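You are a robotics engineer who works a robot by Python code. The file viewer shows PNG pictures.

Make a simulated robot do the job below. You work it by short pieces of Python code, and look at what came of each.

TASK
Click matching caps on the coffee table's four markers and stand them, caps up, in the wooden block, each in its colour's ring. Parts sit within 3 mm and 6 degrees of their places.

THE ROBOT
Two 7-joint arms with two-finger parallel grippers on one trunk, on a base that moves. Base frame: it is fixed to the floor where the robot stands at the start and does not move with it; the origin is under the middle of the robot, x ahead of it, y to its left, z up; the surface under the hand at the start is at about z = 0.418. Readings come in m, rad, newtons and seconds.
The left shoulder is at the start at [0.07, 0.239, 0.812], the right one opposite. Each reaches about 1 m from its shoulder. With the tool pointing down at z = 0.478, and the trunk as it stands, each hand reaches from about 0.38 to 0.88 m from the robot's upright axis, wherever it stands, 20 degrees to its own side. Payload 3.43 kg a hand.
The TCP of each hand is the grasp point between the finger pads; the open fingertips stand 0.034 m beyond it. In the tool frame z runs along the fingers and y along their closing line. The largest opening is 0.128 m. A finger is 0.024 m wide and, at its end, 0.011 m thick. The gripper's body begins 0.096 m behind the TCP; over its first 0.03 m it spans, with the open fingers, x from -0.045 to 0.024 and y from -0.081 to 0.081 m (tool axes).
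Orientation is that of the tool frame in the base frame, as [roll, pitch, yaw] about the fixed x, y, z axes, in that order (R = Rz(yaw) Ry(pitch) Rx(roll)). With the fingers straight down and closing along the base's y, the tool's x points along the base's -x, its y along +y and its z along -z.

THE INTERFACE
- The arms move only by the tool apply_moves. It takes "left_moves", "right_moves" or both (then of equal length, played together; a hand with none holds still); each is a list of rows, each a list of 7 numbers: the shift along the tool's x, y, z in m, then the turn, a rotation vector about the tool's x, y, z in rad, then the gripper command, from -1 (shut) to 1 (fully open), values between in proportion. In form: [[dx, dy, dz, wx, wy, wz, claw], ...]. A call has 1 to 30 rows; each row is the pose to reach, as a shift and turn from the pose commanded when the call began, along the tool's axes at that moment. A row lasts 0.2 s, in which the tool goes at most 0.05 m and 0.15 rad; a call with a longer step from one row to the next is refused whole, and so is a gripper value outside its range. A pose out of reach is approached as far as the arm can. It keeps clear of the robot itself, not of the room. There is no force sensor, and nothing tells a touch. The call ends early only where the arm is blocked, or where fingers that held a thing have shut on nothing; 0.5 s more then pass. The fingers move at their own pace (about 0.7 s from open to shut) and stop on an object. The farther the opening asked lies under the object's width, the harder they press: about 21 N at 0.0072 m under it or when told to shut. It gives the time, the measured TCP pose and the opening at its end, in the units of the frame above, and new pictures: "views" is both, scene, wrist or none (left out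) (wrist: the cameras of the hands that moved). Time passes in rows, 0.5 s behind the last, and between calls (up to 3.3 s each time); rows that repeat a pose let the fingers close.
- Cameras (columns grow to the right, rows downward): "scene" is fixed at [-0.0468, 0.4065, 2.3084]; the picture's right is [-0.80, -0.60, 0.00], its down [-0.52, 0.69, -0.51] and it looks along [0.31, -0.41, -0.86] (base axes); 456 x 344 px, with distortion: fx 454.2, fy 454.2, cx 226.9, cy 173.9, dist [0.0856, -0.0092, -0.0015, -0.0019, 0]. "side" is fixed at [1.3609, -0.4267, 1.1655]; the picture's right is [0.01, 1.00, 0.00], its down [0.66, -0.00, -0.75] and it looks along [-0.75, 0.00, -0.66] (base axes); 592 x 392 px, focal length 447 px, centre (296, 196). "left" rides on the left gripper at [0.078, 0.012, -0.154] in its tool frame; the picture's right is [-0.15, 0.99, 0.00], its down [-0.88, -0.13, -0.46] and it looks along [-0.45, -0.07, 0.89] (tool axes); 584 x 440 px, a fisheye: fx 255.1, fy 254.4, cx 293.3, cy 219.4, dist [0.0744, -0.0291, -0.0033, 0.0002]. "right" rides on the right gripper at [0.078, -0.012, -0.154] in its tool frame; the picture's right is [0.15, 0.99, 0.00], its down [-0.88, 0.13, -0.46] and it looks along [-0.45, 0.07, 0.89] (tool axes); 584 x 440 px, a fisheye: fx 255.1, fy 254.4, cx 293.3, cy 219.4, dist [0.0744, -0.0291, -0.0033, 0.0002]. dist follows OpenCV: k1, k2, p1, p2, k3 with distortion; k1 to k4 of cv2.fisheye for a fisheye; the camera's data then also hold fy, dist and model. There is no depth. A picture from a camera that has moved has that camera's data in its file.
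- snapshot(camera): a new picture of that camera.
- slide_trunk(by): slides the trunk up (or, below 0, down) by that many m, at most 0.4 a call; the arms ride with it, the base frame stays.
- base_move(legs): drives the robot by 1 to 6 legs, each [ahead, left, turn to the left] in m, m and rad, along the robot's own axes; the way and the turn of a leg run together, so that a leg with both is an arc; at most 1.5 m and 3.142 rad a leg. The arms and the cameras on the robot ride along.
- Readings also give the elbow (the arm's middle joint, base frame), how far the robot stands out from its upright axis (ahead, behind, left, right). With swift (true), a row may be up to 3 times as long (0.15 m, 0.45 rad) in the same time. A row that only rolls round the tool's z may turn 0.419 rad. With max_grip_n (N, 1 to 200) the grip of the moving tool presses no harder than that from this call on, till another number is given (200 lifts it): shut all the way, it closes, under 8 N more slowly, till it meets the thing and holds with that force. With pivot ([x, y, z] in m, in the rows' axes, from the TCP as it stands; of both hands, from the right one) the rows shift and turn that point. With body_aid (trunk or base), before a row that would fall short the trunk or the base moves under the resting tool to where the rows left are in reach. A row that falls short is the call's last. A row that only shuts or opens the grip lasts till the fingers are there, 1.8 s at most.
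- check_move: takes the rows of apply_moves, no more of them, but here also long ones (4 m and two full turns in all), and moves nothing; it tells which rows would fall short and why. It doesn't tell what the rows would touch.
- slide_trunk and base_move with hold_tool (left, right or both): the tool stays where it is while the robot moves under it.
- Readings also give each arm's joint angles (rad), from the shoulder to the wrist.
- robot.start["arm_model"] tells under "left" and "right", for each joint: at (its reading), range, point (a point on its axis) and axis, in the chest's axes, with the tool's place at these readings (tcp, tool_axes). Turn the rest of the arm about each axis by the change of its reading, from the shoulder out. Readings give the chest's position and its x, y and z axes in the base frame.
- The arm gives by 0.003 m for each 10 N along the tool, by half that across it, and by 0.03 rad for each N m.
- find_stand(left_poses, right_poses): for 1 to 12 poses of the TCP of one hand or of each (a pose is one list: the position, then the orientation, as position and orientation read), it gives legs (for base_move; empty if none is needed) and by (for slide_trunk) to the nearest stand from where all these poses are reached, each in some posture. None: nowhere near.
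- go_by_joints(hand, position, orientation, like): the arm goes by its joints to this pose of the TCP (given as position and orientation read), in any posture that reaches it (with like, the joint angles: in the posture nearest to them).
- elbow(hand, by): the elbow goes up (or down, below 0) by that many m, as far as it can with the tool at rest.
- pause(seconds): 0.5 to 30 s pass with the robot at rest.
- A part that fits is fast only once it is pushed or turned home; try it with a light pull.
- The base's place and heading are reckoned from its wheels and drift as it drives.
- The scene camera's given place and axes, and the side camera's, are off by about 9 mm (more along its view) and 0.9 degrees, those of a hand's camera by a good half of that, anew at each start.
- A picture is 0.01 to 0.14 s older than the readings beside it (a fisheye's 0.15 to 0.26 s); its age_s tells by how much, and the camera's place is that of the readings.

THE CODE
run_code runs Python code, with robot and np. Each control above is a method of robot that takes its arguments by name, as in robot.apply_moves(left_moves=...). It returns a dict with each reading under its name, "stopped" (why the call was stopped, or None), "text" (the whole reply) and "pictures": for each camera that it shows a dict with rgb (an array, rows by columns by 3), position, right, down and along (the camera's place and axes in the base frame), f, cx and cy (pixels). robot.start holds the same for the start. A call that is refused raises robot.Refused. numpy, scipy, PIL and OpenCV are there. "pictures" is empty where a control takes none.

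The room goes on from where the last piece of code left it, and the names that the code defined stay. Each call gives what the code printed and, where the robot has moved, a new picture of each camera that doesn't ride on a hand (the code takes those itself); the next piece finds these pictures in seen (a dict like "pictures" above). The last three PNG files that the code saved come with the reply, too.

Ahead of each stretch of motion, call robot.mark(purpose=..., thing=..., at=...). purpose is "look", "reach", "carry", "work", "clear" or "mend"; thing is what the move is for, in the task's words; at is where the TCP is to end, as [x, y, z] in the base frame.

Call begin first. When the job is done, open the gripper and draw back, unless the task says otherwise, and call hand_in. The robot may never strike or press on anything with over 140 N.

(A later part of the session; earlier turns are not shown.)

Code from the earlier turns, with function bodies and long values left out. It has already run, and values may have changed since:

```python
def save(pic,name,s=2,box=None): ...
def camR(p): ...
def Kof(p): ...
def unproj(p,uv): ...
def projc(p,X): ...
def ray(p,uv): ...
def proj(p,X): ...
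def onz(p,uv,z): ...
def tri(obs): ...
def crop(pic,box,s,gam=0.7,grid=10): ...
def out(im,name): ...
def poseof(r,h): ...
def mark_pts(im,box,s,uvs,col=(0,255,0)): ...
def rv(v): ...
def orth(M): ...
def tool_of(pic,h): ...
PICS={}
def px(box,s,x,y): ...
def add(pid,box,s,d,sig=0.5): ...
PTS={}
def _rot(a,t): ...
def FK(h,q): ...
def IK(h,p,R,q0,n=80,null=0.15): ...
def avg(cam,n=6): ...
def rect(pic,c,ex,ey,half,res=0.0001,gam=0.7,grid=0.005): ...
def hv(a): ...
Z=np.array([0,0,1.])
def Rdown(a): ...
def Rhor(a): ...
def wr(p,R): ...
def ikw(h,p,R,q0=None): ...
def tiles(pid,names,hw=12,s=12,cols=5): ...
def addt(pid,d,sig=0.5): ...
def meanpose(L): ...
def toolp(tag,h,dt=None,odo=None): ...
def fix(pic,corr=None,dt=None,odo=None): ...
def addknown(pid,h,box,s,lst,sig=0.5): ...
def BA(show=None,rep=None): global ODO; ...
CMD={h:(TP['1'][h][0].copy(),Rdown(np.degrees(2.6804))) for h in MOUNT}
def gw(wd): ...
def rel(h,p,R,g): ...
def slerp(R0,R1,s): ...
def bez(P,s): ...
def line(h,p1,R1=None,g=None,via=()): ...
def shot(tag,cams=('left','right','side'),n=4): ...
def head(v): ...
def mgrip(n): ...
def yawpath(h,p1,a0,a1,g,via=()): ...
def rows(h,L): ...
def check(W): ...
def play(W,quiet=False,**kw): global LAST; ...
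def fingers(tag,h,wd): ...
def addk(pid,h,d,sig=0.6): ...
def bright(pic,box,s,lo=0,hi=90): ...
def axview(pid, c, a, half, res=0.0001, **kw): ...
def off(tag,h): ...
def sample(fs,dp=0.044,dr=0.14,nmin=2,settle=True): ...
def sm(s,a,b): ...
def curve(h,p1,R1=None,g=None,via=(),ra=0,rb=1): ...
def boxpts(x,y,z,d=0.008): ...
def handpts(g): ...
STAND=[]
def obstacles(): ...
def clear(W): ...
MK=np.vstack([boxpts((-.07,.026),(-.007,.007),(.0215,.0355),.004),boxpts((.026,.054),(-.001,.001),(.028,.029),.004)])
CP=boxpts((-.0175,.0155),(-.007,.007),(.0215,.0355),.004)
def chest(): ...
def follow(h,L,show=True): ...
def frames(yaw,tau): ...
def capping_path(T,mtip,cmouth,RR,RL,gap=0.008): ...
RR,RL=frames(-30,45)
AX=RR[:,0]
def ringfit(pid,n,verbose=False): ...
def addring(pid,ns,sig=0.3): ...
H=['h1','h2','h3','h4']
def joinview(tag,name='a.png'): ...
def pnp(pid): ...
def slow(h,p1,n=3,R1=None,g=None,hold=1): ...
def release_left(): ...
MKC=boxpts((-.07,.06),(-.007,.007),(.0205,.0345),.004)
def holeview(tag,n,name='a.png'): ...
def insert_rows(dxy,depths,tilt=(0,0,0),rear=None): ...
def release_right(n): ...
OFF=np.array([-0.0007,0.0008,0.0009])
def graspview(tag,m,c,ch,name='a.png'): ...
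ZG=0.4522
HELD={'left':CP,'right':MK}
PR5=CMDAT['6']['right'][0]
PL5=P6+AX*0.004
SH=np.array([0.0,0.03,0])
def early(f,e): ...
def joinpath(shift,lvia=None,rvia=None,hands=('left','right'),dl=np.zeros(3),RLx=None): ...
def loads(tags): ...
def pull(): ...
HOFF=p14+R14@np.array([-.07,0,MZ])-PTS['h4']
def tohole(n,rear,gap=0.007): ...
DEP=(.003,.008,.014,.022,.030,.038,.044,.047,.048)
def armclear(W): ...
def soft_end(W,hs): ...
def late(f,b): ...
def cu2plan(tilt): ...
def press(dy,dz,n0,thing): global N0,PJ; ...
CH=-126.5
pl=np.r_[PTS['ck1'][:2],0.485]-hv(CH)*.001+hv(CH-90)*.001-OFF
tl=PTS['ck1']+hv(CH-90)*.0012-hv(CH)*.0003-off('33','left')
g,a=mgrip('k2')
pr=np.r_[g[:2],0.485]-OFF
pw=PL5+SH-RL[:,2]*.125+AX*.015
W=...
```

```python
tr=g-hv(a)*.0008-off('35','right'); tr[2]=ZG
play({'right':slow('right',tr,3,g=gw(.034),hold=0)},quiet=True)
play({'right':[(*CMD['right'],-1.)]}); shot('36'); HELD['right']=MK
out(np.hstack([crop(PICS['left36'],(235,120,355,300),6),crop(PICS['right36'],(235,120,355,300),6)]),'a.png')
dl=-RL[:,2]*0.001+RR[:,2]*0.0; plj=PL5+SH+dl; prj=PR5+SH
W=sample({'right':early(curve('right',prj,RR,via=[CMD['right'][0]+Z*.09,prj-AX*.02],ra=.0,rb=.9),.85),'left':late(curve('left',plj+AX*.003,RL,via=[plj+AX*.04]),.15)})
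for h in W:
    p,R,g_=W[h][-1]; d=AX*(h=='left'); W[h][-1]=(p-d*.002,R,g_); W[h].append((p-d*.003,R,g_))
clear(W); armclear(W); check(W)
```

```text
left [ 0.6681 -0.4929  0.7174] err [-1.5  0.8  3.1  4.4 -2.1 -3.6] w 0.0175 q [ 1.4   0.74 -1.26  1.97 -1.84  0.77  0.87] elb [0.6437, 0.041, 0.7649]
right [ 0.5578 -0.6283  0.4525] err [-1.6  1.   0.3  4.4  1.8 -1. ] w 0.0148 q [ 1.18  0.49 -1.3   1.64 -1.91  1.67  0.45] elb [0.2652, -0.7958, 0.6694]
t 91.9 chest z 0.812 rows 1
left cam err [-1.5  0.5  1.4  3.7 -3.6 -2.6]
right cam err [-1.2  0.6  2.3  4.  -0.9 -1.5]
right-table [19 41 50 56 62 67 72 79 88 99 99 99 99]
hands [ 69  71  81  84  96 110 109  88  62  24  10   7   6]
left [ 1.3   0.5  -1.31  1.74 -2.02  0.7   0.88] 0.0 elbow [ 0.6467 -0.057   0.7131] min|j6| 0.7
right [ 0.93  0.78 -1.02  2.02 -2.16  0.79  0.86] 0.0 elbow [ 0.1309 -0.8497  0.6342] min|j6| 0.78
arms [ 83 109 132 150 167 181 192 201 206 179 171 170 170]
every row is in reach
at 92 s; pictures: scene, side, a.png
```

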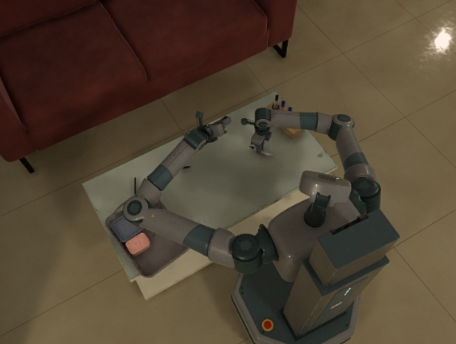

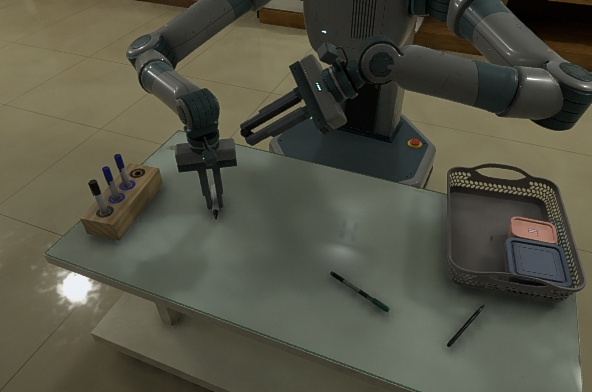

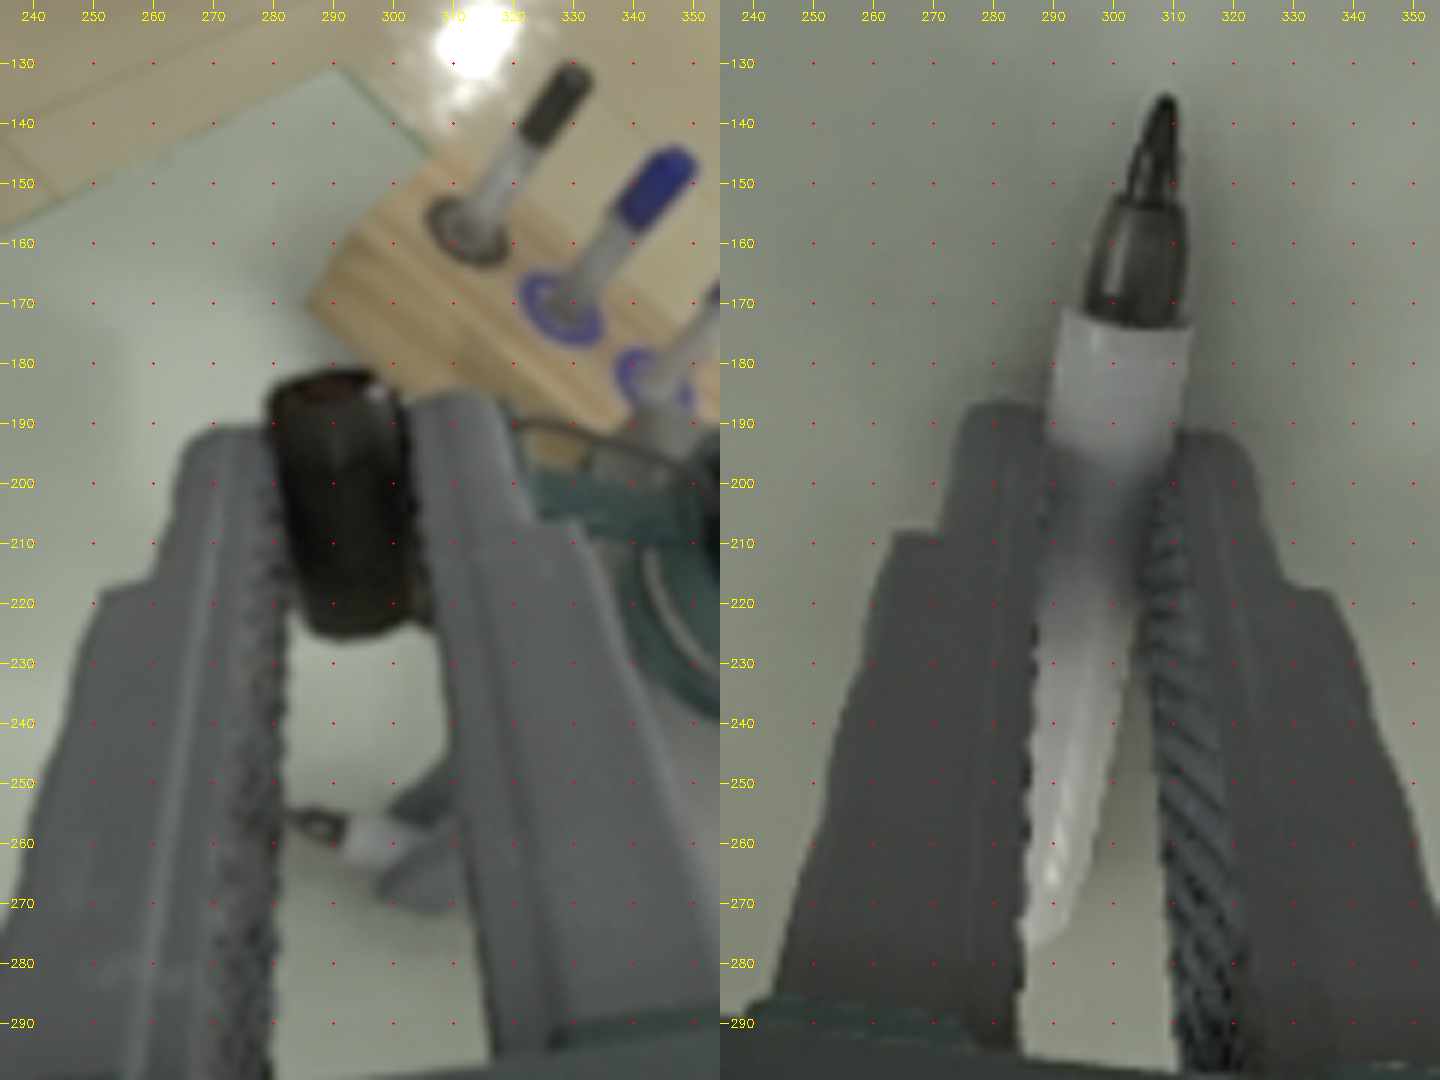

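```python
robot.mark(purpose='carry',thing='second black marker and its black cap together',at=prj.tolist())
play(W); shot('37'); joinview('37')
```

```text
left [ 0.6698 -0.5947  0.6438] err [-0.5  0.6  2.1  7.8 -1.8  3.2] w 0.0175 q [ 1.31  0.51 -1.33  1.75 -2.03  0.7   0.9 ] elb [0.6482, -0.0543, 0.7187]
right [ 0.6046 -0.6001  0.5864] err [0.1 1.1 0.3 1.8 8.6 2.9] w 0.0148 q [ 0.83  0.72 -0.86  2.03 -2.15  0.9   0.78] elb [0.1311, -0.8336, 0.6]
t 95.7 chest z 0.8122 rows 13
left cam err [-2.6  0.1  0.6  4.2 -0.2  3. ]
right cam err [-1.5  2.2  1.5  1.3  6.2  2. ]
right picture right in right-tool axes [ 0.      0.9968 -0.0803]
left picture right in right-tool axes [ 0.      0.0877 -0.9961]
at 96 s; pictures: scene, side, a.png
```

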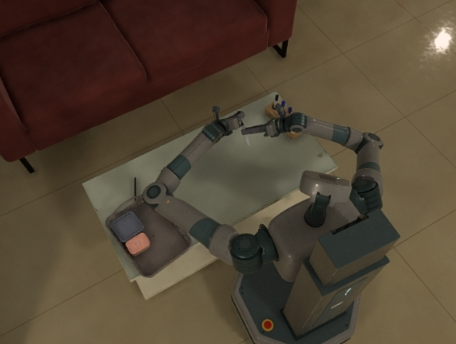

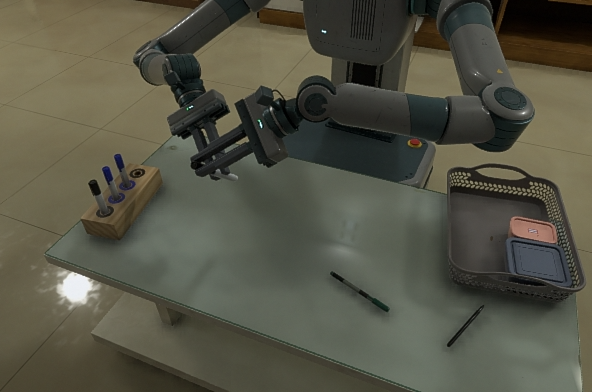

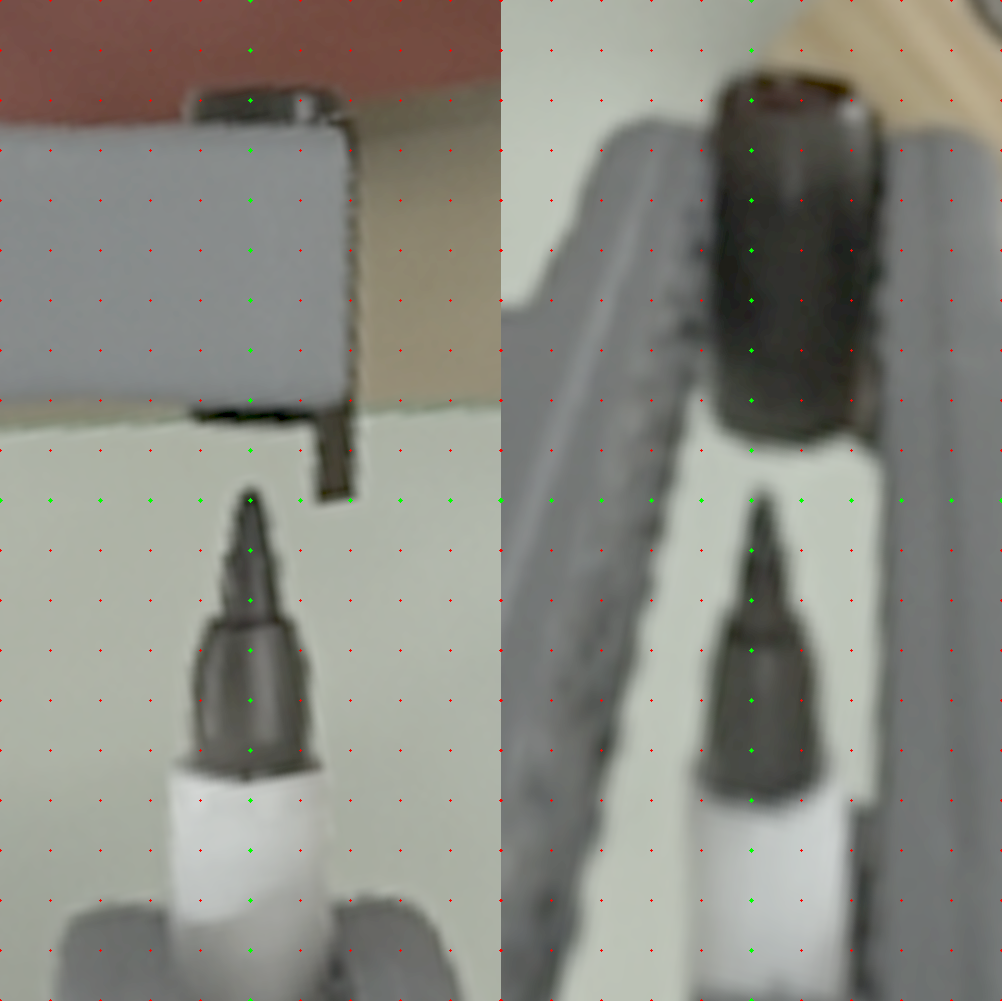

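```python
robot.mark(purpose='work',thing='click the black cap on the second black marker',at=(CMD['left'][0]-AX*0.034).tolist())
play({'left':slow('left',CMD['left'][0]+RR@np.array([-0.004,-0.0013,0.0024]),n=2)})
shot('38'); joinview('38')
```

```text
left [ 0.6688 -0.5929  0.6398] err [-0.8 -1.   1.5  7.8 -1.8  3.2] w 0.0175 q [ 1.31  0.52 -1.32  1.76 -2.04  0.7   0.91] elb [0.6438, -0.0518, 0.72]
right [ 0.6046 -0.6001  0.5864] err [0.1 1.1 0.3 1.8 8.6 2.9] w 0.0148 q [ 0.83  0.72 -0.86  2.03 -2.15  0.9   0.78] elb [0.1311, -0.8336, 0.6]
t 96.3 chest z 0.8122 rows 3
left cam err [-0.6 -0.8  1.2  2.8 -2.3  4.2]
right cam err [-1.5  2.2  1.5  1.3  6.2  2. ]
right picture right in right-tool axes [-0.      0.9968 -0.0803]
left picture right in right-tool axes [-0.      0.0736 -0.9973]
at 96 s; pictures: scene, side, a.png
```

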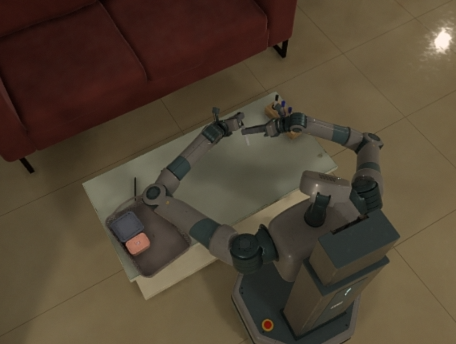

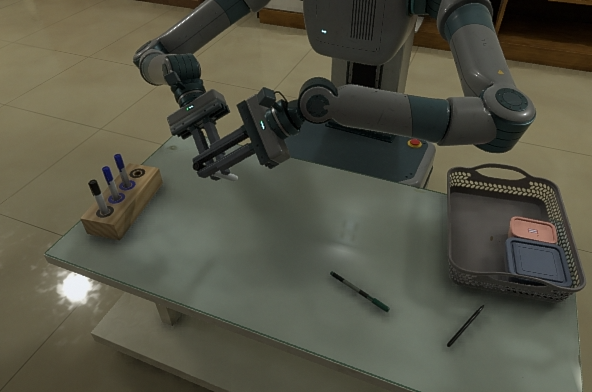

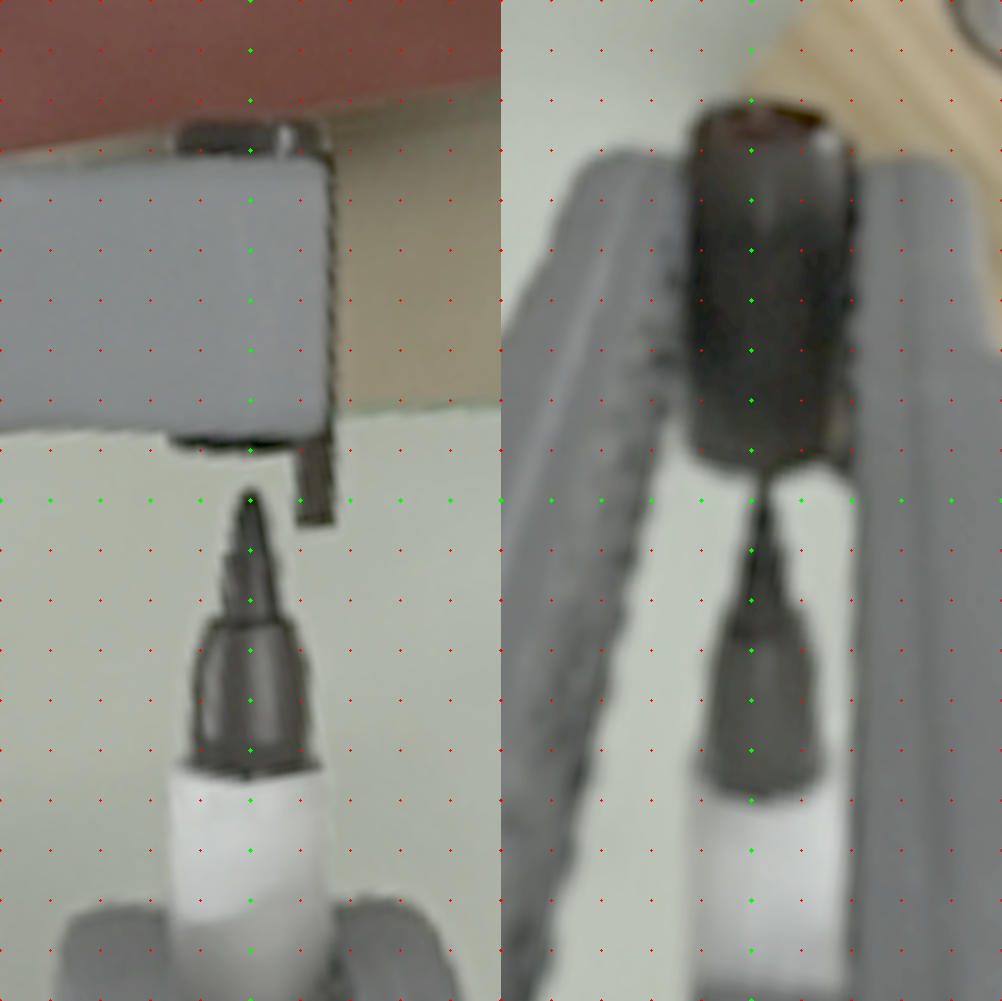

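```python
press(.0003,0.,.0307,'click the black cap on the second black marker'); shot('39'); joinview('39','a.png')
pull(); shot('40'); joinview('40','b.png'); loads(['38','39','40'])
```

```text
left [ 0.6482 -0.5795  0.616 ] err [ 1.4 -0.6  4.3 -0.7 -3.8  6.9] w 0.0175 q [ 1.23  0.54 -1.31  1.85 -2.15  0.71  0.98] elb [0.6404, -0.0386, 0.6942]
right [ 0.6036 -0.5967  0.5842] err [-0.9  4.5 -1.9 -3.2  6.9  5.4] w 0.0148 q [ 0.83  0.72 -0.86  2.04 -2.16  0.9   0.78] elb [0.1314, -0.8295, 0.6034]
t 98.7 chest z 0.8122 rows 11
left cam err [ 0.9 -1.6  4.2 -4.9 -5.   8.7]
right cam err [-3.2  4.5 -0.4 -1.7  4.5  3.8]
right picture right in right-tool axes [-0.      0.9968 -0.0803]
left picture right in right-tool axes [ 0.      0.0771 -0.997 ]
left [ 0.6505 -0.581   0.6189] err [-1.8  1.1  0.8  4.5  2.5 -0.7] w 0.0175 q [ 1.26  0.54 -1.33  1.83 -2.12  0.7   0.96] elb [0.6428, -0.0401, 0.7007]
right [ 0.6056 -0.5997  0.587 ] err [1.1 1.5 0.9 1.4 0.8 1.4] w 0.0148 q [ 0.83  0.72 -0.86  2.04 -2.16  0.9   0.79] elb [0.1336, -0.8309, 0.5999]
t 99.8 chest z 0.8113 rows 4
left cam err [-2.7  0.5  0.3  0.8  0.6 -0.2]
right cam err [-0.2  2.5  2.2  2.7  0.8 -1.6]
right picture right in right-tool axes [ 0.      0.9968 -0.0803]
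left picture right in right-tool axes [-0.      0.0664 -0.9978]
38 give mm [0.8, -0.4] tilt [-1.6, -7.5]
39 give mm [4.1, -3.7] tilt [7.7, -7.4]
40 give mm [-1.3, 0.7] tilt [-2.9, -0.5]
at 100 s; pictures: scene, side, a.png, b.png
```

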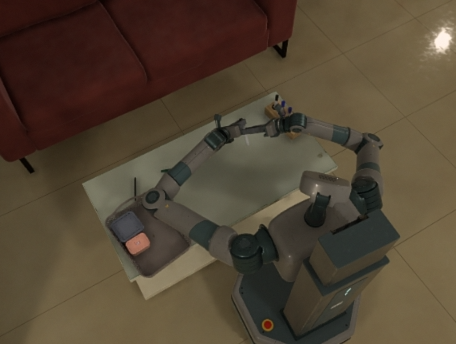

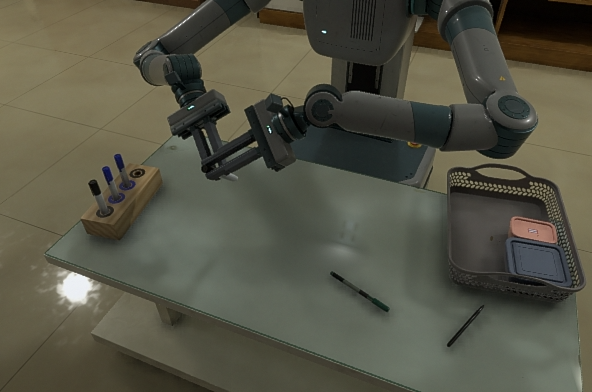

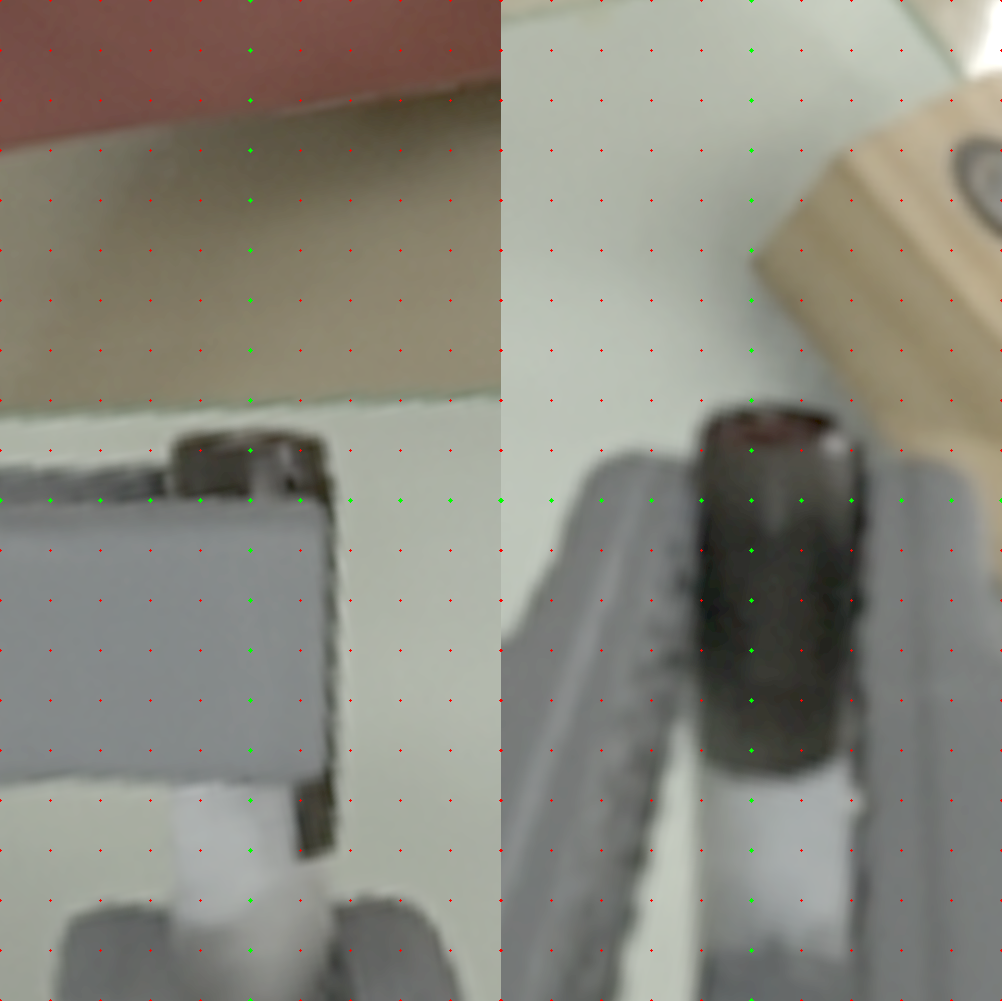

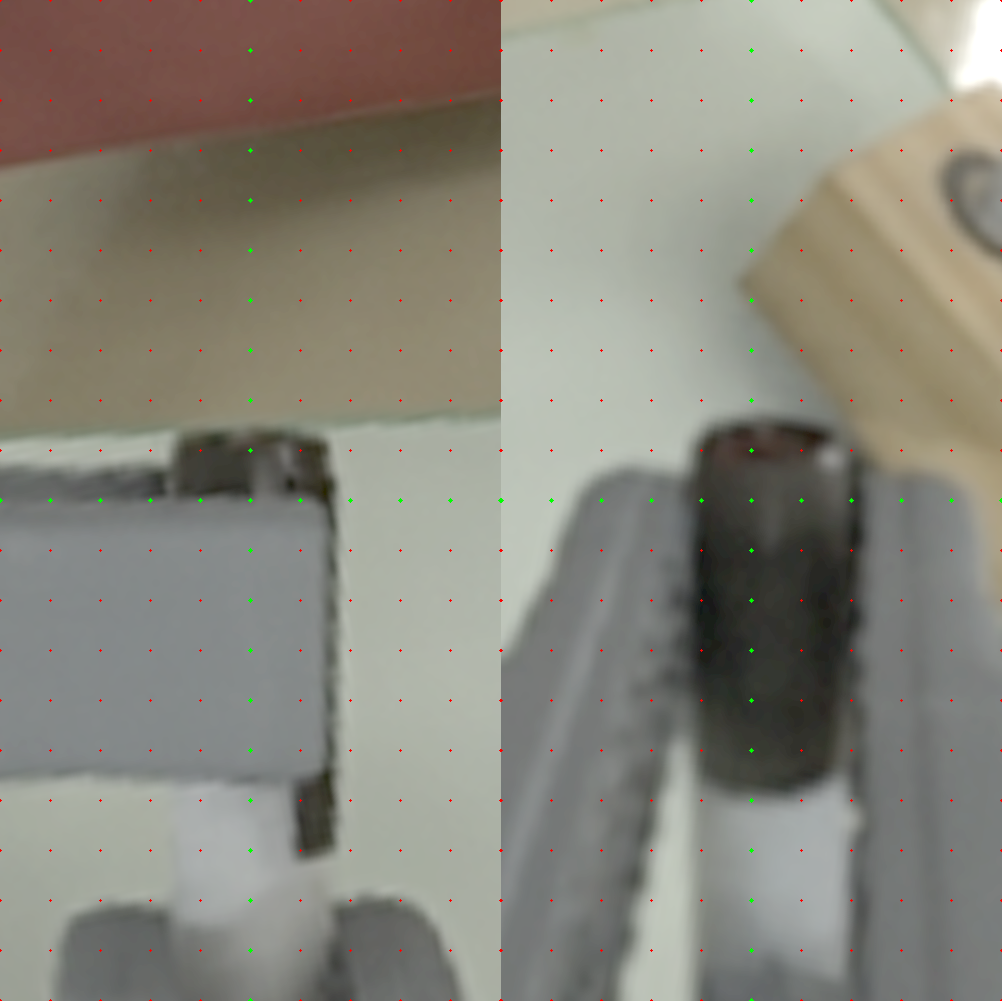

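```python
release_left(); HELD['right']=MKC
HOFF[:2]+=(-0.0004,-0.0002)
REAR=np.array([-.0698,0,0.0268]); W=tohole('h1',REAR); clear(W); follow('right',W['right'])
if check(W):
    robot.mark(purpose='carry',thing='second black marker to the near black ring of the block',at=(W['right'][-1][0]-Z*.047).tolist())
    play(W); shot('41'); holeview('41','h1')
```

```text
left [ 0.6522 -0.5471  0.6495] err [-2.7 -0.2  1.8  4.5  2.5 -0.7] w 0.0504 q [ 1.3   0.62 -1.3   1.91 -2.05  0.73  0.95] elb [0.6423, -0.0097, 0.7203]
right [ 0.6036 -0.6011  0.5864] err [-0.9  0.1  0.3  1.4  0.8 -0.6] w 0.0148 q [ 0.83  0.72 -0.86  2.04 -2.16  0.9   0.79] elb [0.1325, -0.831, 0.5985]
t 101.5 chest z 0.8113 rows 5
right-table [100  98  96  94  93  91  87  73  59  58  56]
right-block [134 113 104  98  69  47  37  23   9   8   6]
right-h3 [127 101  88  90  80  70  59  64  68  68  68]
right-h2 [110  77  51  47  50  32  21  17  21  21  21]
hands [ 43  69  98 129 159 190 223 260 268 268 269]
right [ 0.31  0.85 -0.21  1.42 -0.73  1.05 -1.52] 0.0 elbow [-0.021  -0.813   0.5471] min|j6| 0.44
every row is in reach
left [ 0.6522 -0.5474  0.6494] err [-2.7 -0.5  1.7  5.3  0.9 -1.3] w 0.0504 q [ 1.29  0.62 -1.3   1.9  -2.04  0.73  0.95] elb [0.6423, -0.0097, 0.7203]
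right [ 0.4663 -0.8408  0.5415] err [-1.1  1.8 -0.3  6.3  2.9 -4.3] w 0.0148 q [ 0.28  0.81 -0.14  1.44 -0.8   1.07 -1.47] elb [-0.0243, -0.8052, 0.5342]
t 104.0 chest z 0.812 rows 11
left cam err [-2.3  0.1  1.4  2.8  1.1 -0. ]
right cam err [-1.3  2.4 -0.2  8.3 -0.5 -2.4]
right picture right [ 0.4997 -0.8662  0.    ]
left picture right [-0.892   0.4521  0.    ]
side picture right [-0.413   0.9107  0.    ]
at 104 s; pictures: scene, side, a.png
```

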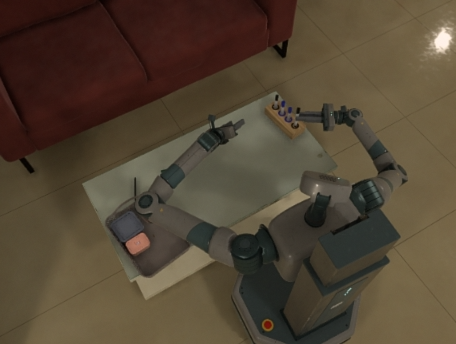

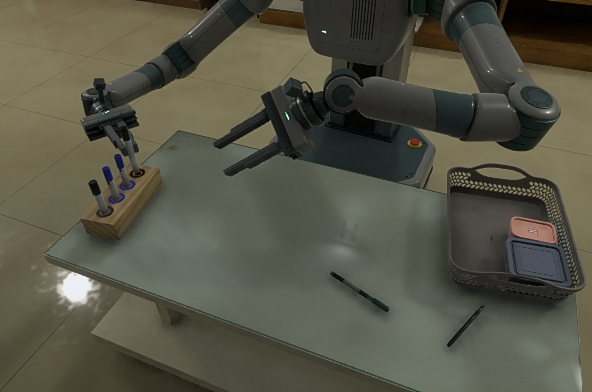

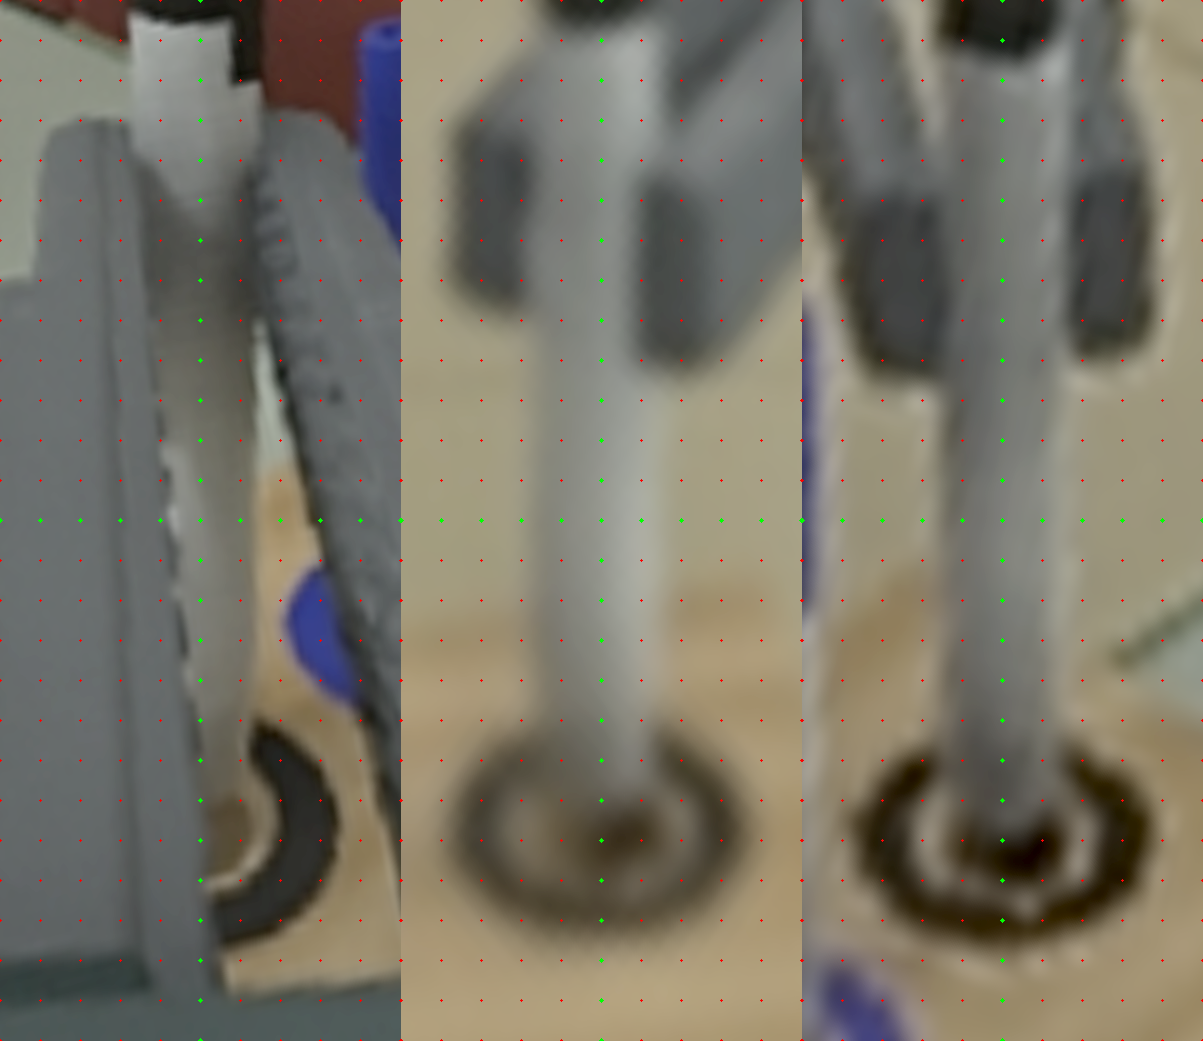

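```python
play({'right':insert_rows((0.0002,-0.0003),DEP[:-2]+(.0465,.0473),rear=REAR)}); shot('42'); holeview('42','h1')
p,R=CMD['right']; b=-R[:,2]; g1=gw(.034); pe=p+b*.13+Z*.15+np.array([0,.03,0])
Lr=[(p+Z*.0005,R,g1),(p+Z*.001,R,g1),(p+b*.008+Z*.004,R,g1),(p+b*.028+Z*.018,R,g1),(p+b*.055+Z*.045,R,g1)]
p1=Lr[-1][0]; Lr+=[(p1+(pe-p1)*s,R,g_) for s,g_ in((.3,g1),(.6,1.),(.87,1.),(1,1.))]
pl0,Rl=CMD['left']; Ll=[(pl0+(-Rl[:,2]*.06)*sm(i,1,8),Rl,1.) for i in range(len(Lr))]
W={'right':Lr,'left':Ll}; STAND.append('h1'); HELD['right']=None; clear(W); check(W)
```

```text
left [ 0.6521 -0.5472  0.6497] err [-2.8 -0.3  2.   3.4  1.9 -0.4] w 0.0504 q [ 1.29  0.62 -1.3   1.9  -2.04  0.73  0.95] elb [0.6423, -0.0097, 0.7203]
right [ 0.4674 -0.842   0.4955] err [-0.2  0.9  1.   8.4  0.7 -0.3] w 0.0148 q [ 0.28  0.76 -0.15  1.34 -0.8   1.12 -1.57] elb [-0.0105, -0.7905, 0.5175]
t 106.3 chest z 0.8121 rows 9
left cam err [-2.4  0.3  1.7  2.3  0.8  0. ]
right cam err [-1.6  0.7  2.7 11.3 -0.9 -2. ]
right picture right [ 0.5097 -0.8604  0.    ]
left picture right [-0.8922  0.4516  0.    ]
side picture right [-0.413   0.9107  0.    ]
right-table [ 34  34  37  51  78 110 141 170 183]
right-block [ 17  18  21  35  62  95 137 166 180]
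right-h2 [ 16  16  23  42  69  87 107 131 143]
right-h1 [  5   5   4  18  41  56  91 112 123]
every row is in reach
at 106 s; pictures: scene, side, a.png
```

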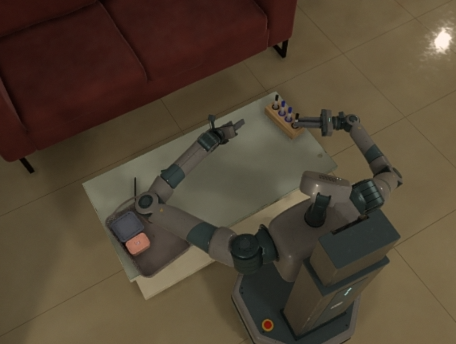

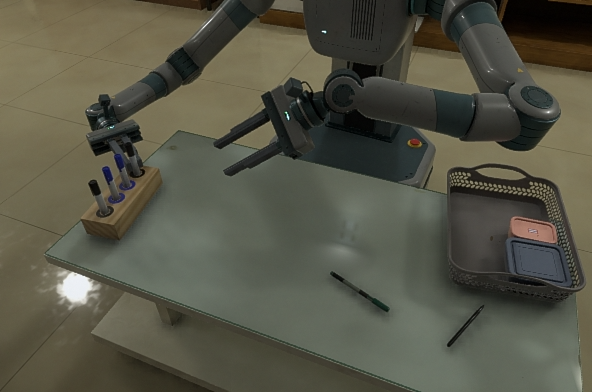

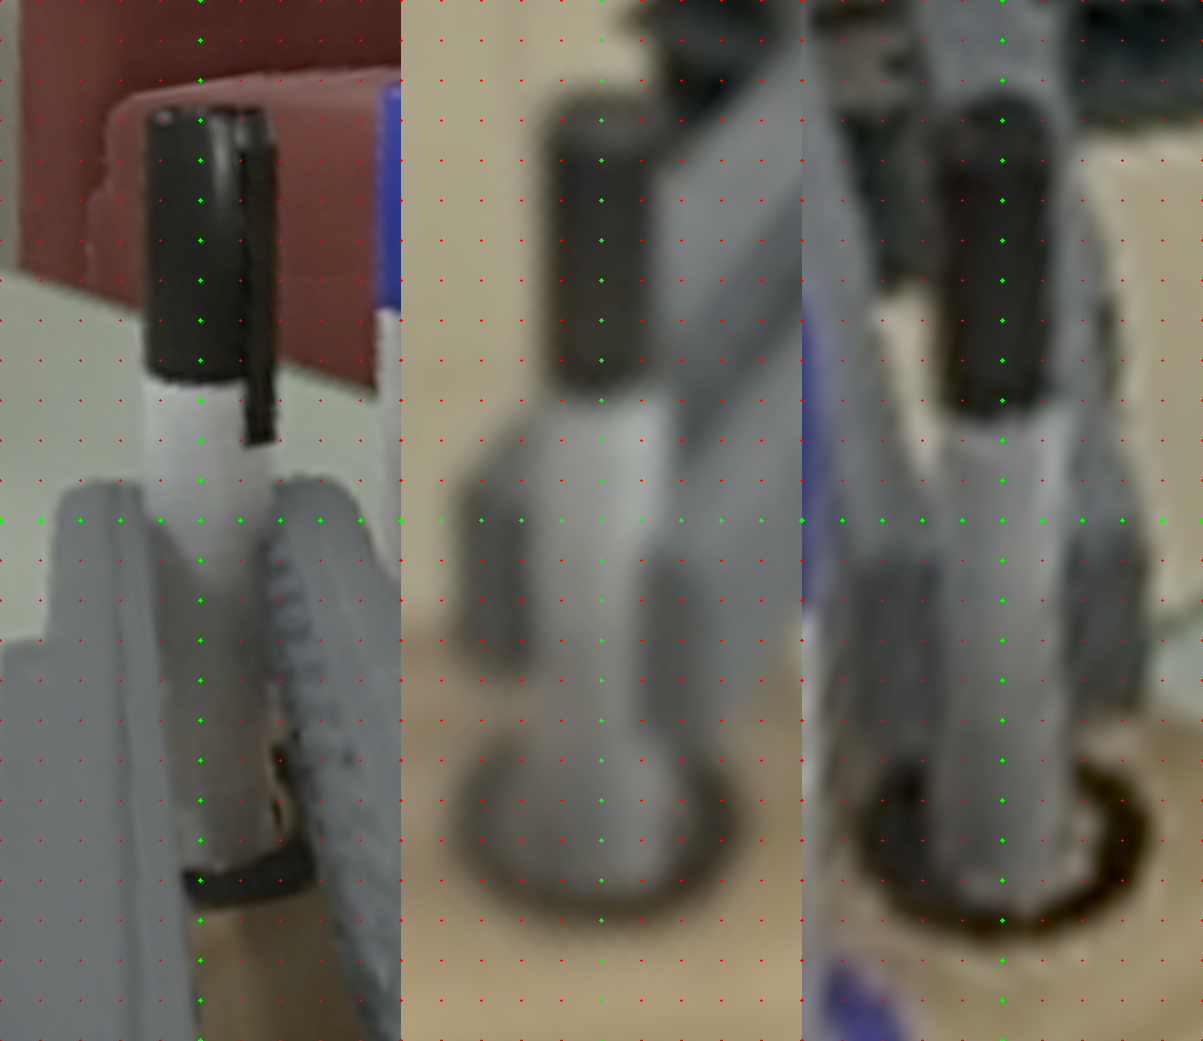

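```python
robot.mark(purpose='clear',thing='four capped markers in the block',at=pe.tolist())
play(W); shot('43')
out(np.vstack([np.hstack([axview(c+'43',PTS[n]+Z*.04,Z,(0.025,0.065),0.00025)[0] for n in H]) for c in('left','side')]),'a.png')
save(PICS['right43'],'b.png',2)
d=np.abs(PICS['side43']['rgb'].astype(int)-PICS['side1']['rgb']).clip(0,85).astype(np.uint8)*3; save(d,'c.png',2)
for n in H: ringfit('side1',n,True); ringfit('side43',n,True)
```

```text
left [ 0.6488 -0.4952  0.6798] err [-1.3 -0.1  2.1  3.1 -1.4 -2. ] w 0.1282 q [ 1.33  0.74 -1.28  2.02 -1.97  0.74  0.94] elb [0.6404, 0.0437, 0.745]
right [ 0.3604 -0.8884  0.6427] err [-0.7 -0.9 -1.8  4.7  6.1  1.7] w 0.128 q [ 0.07  1.04  0.13  1.58 -0.62  1.14 -1.37] elb [-0.1123, -0.8329, 0.6043]
t 109.1 chest z 0.8121 rows 9
left cam err [-1.1  0.2  2.1  1.2 -1.6  0.5]
right cam err [ 0.5  1.4 -0.   5.9  4.4  2.3]
side1 h1 r 0.0189 d [-0.4 -0.1  0. ] n 90 rms 0.30
side43 h1 r 0.0189 d [-0.5 -0.2  0. ] n 74 rms 0.31
side1 h2 r 0.0190 d [-0.1 -0.2  0. ] n 90 rms 0.30
side43 h2 r 0.0190 d [-0.1 -0.3  0. ] n 73 rms 0.37
side1 h3 r 0.0190 d [-0.1 -0.2  0. ] n 90 rms 0.32
side43 h3 r 0.0191 d [-0.3 -0.2  0. ] n 63 rms 0.28
side1 h4 r 0.0190 d [-0.1 -0.2  0. ] n 90 rms 0.32
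side43 h4 r 0.0191 d [-0.1 -0.2  0. ] n 72 rms 0.33
at 109 s; pictures: scene, side, a.png, b.png, c.png
```

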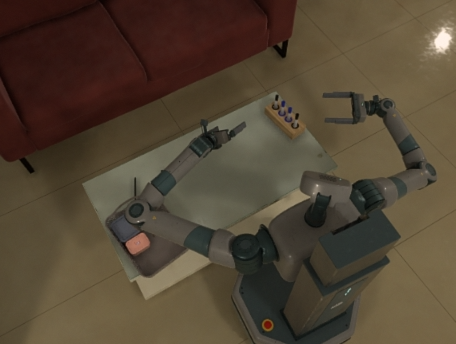

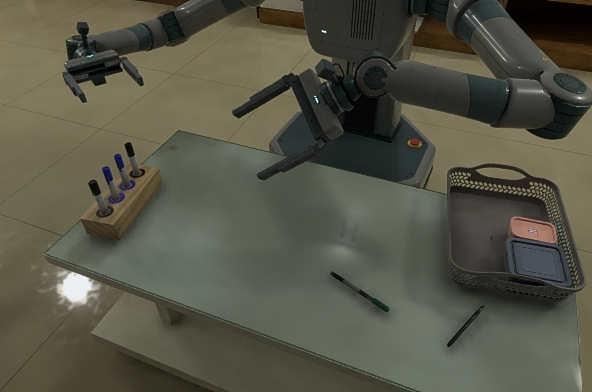

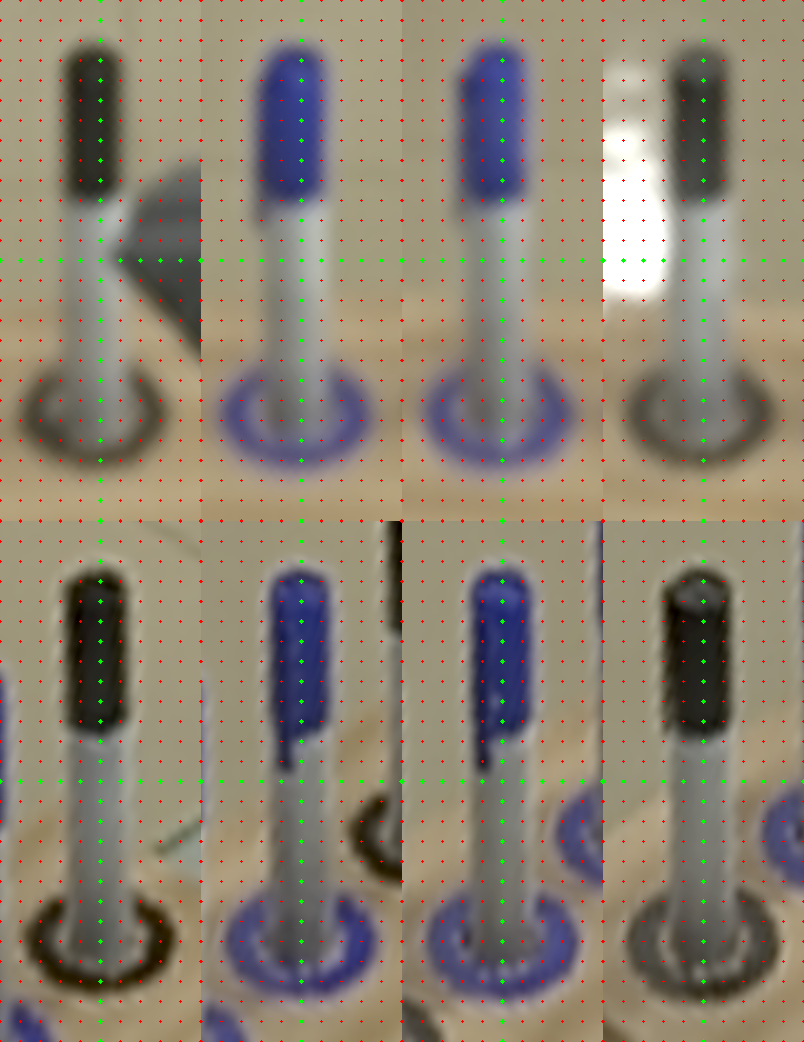

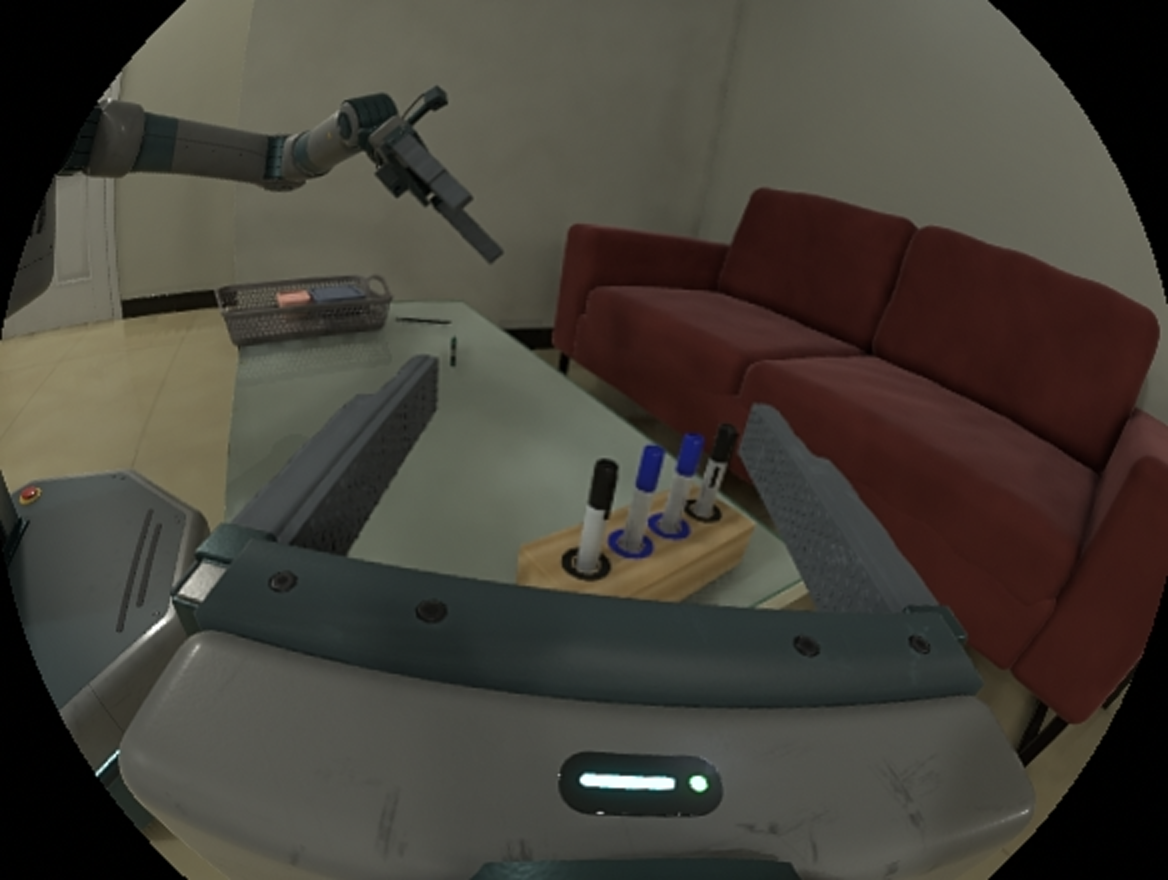

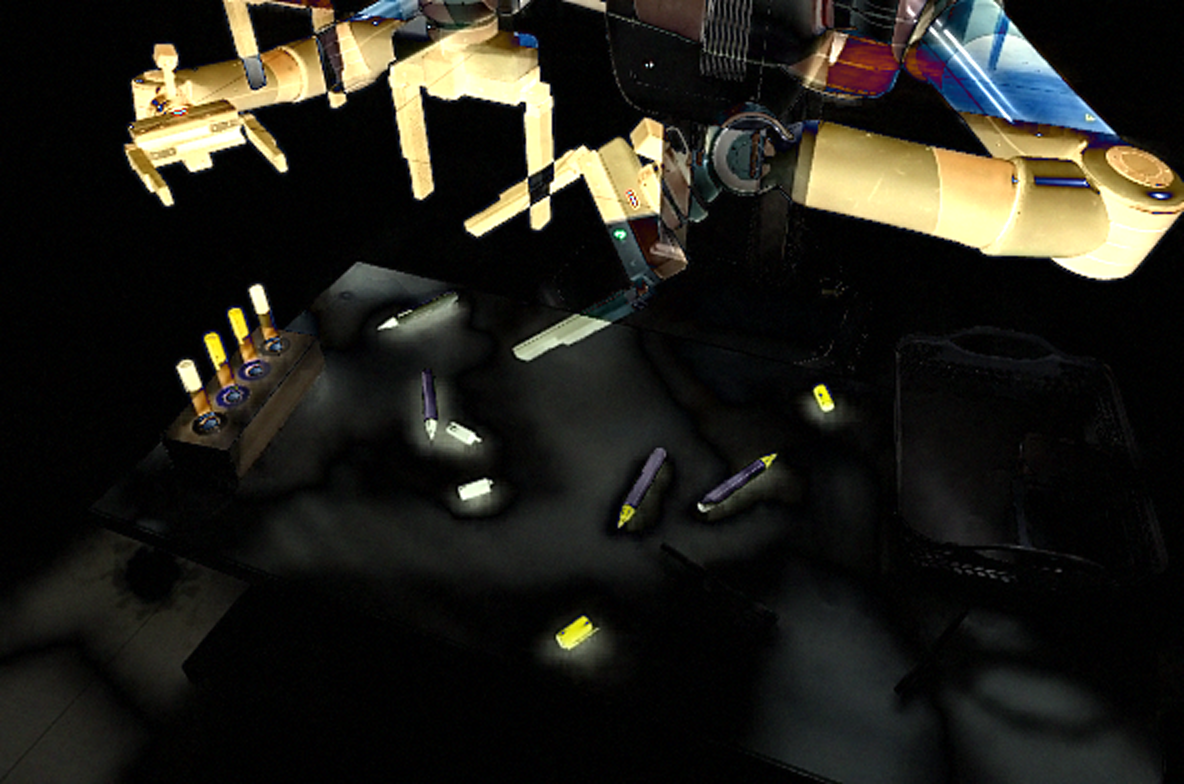

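Request:
hand_in()

```text
Handed in.
```

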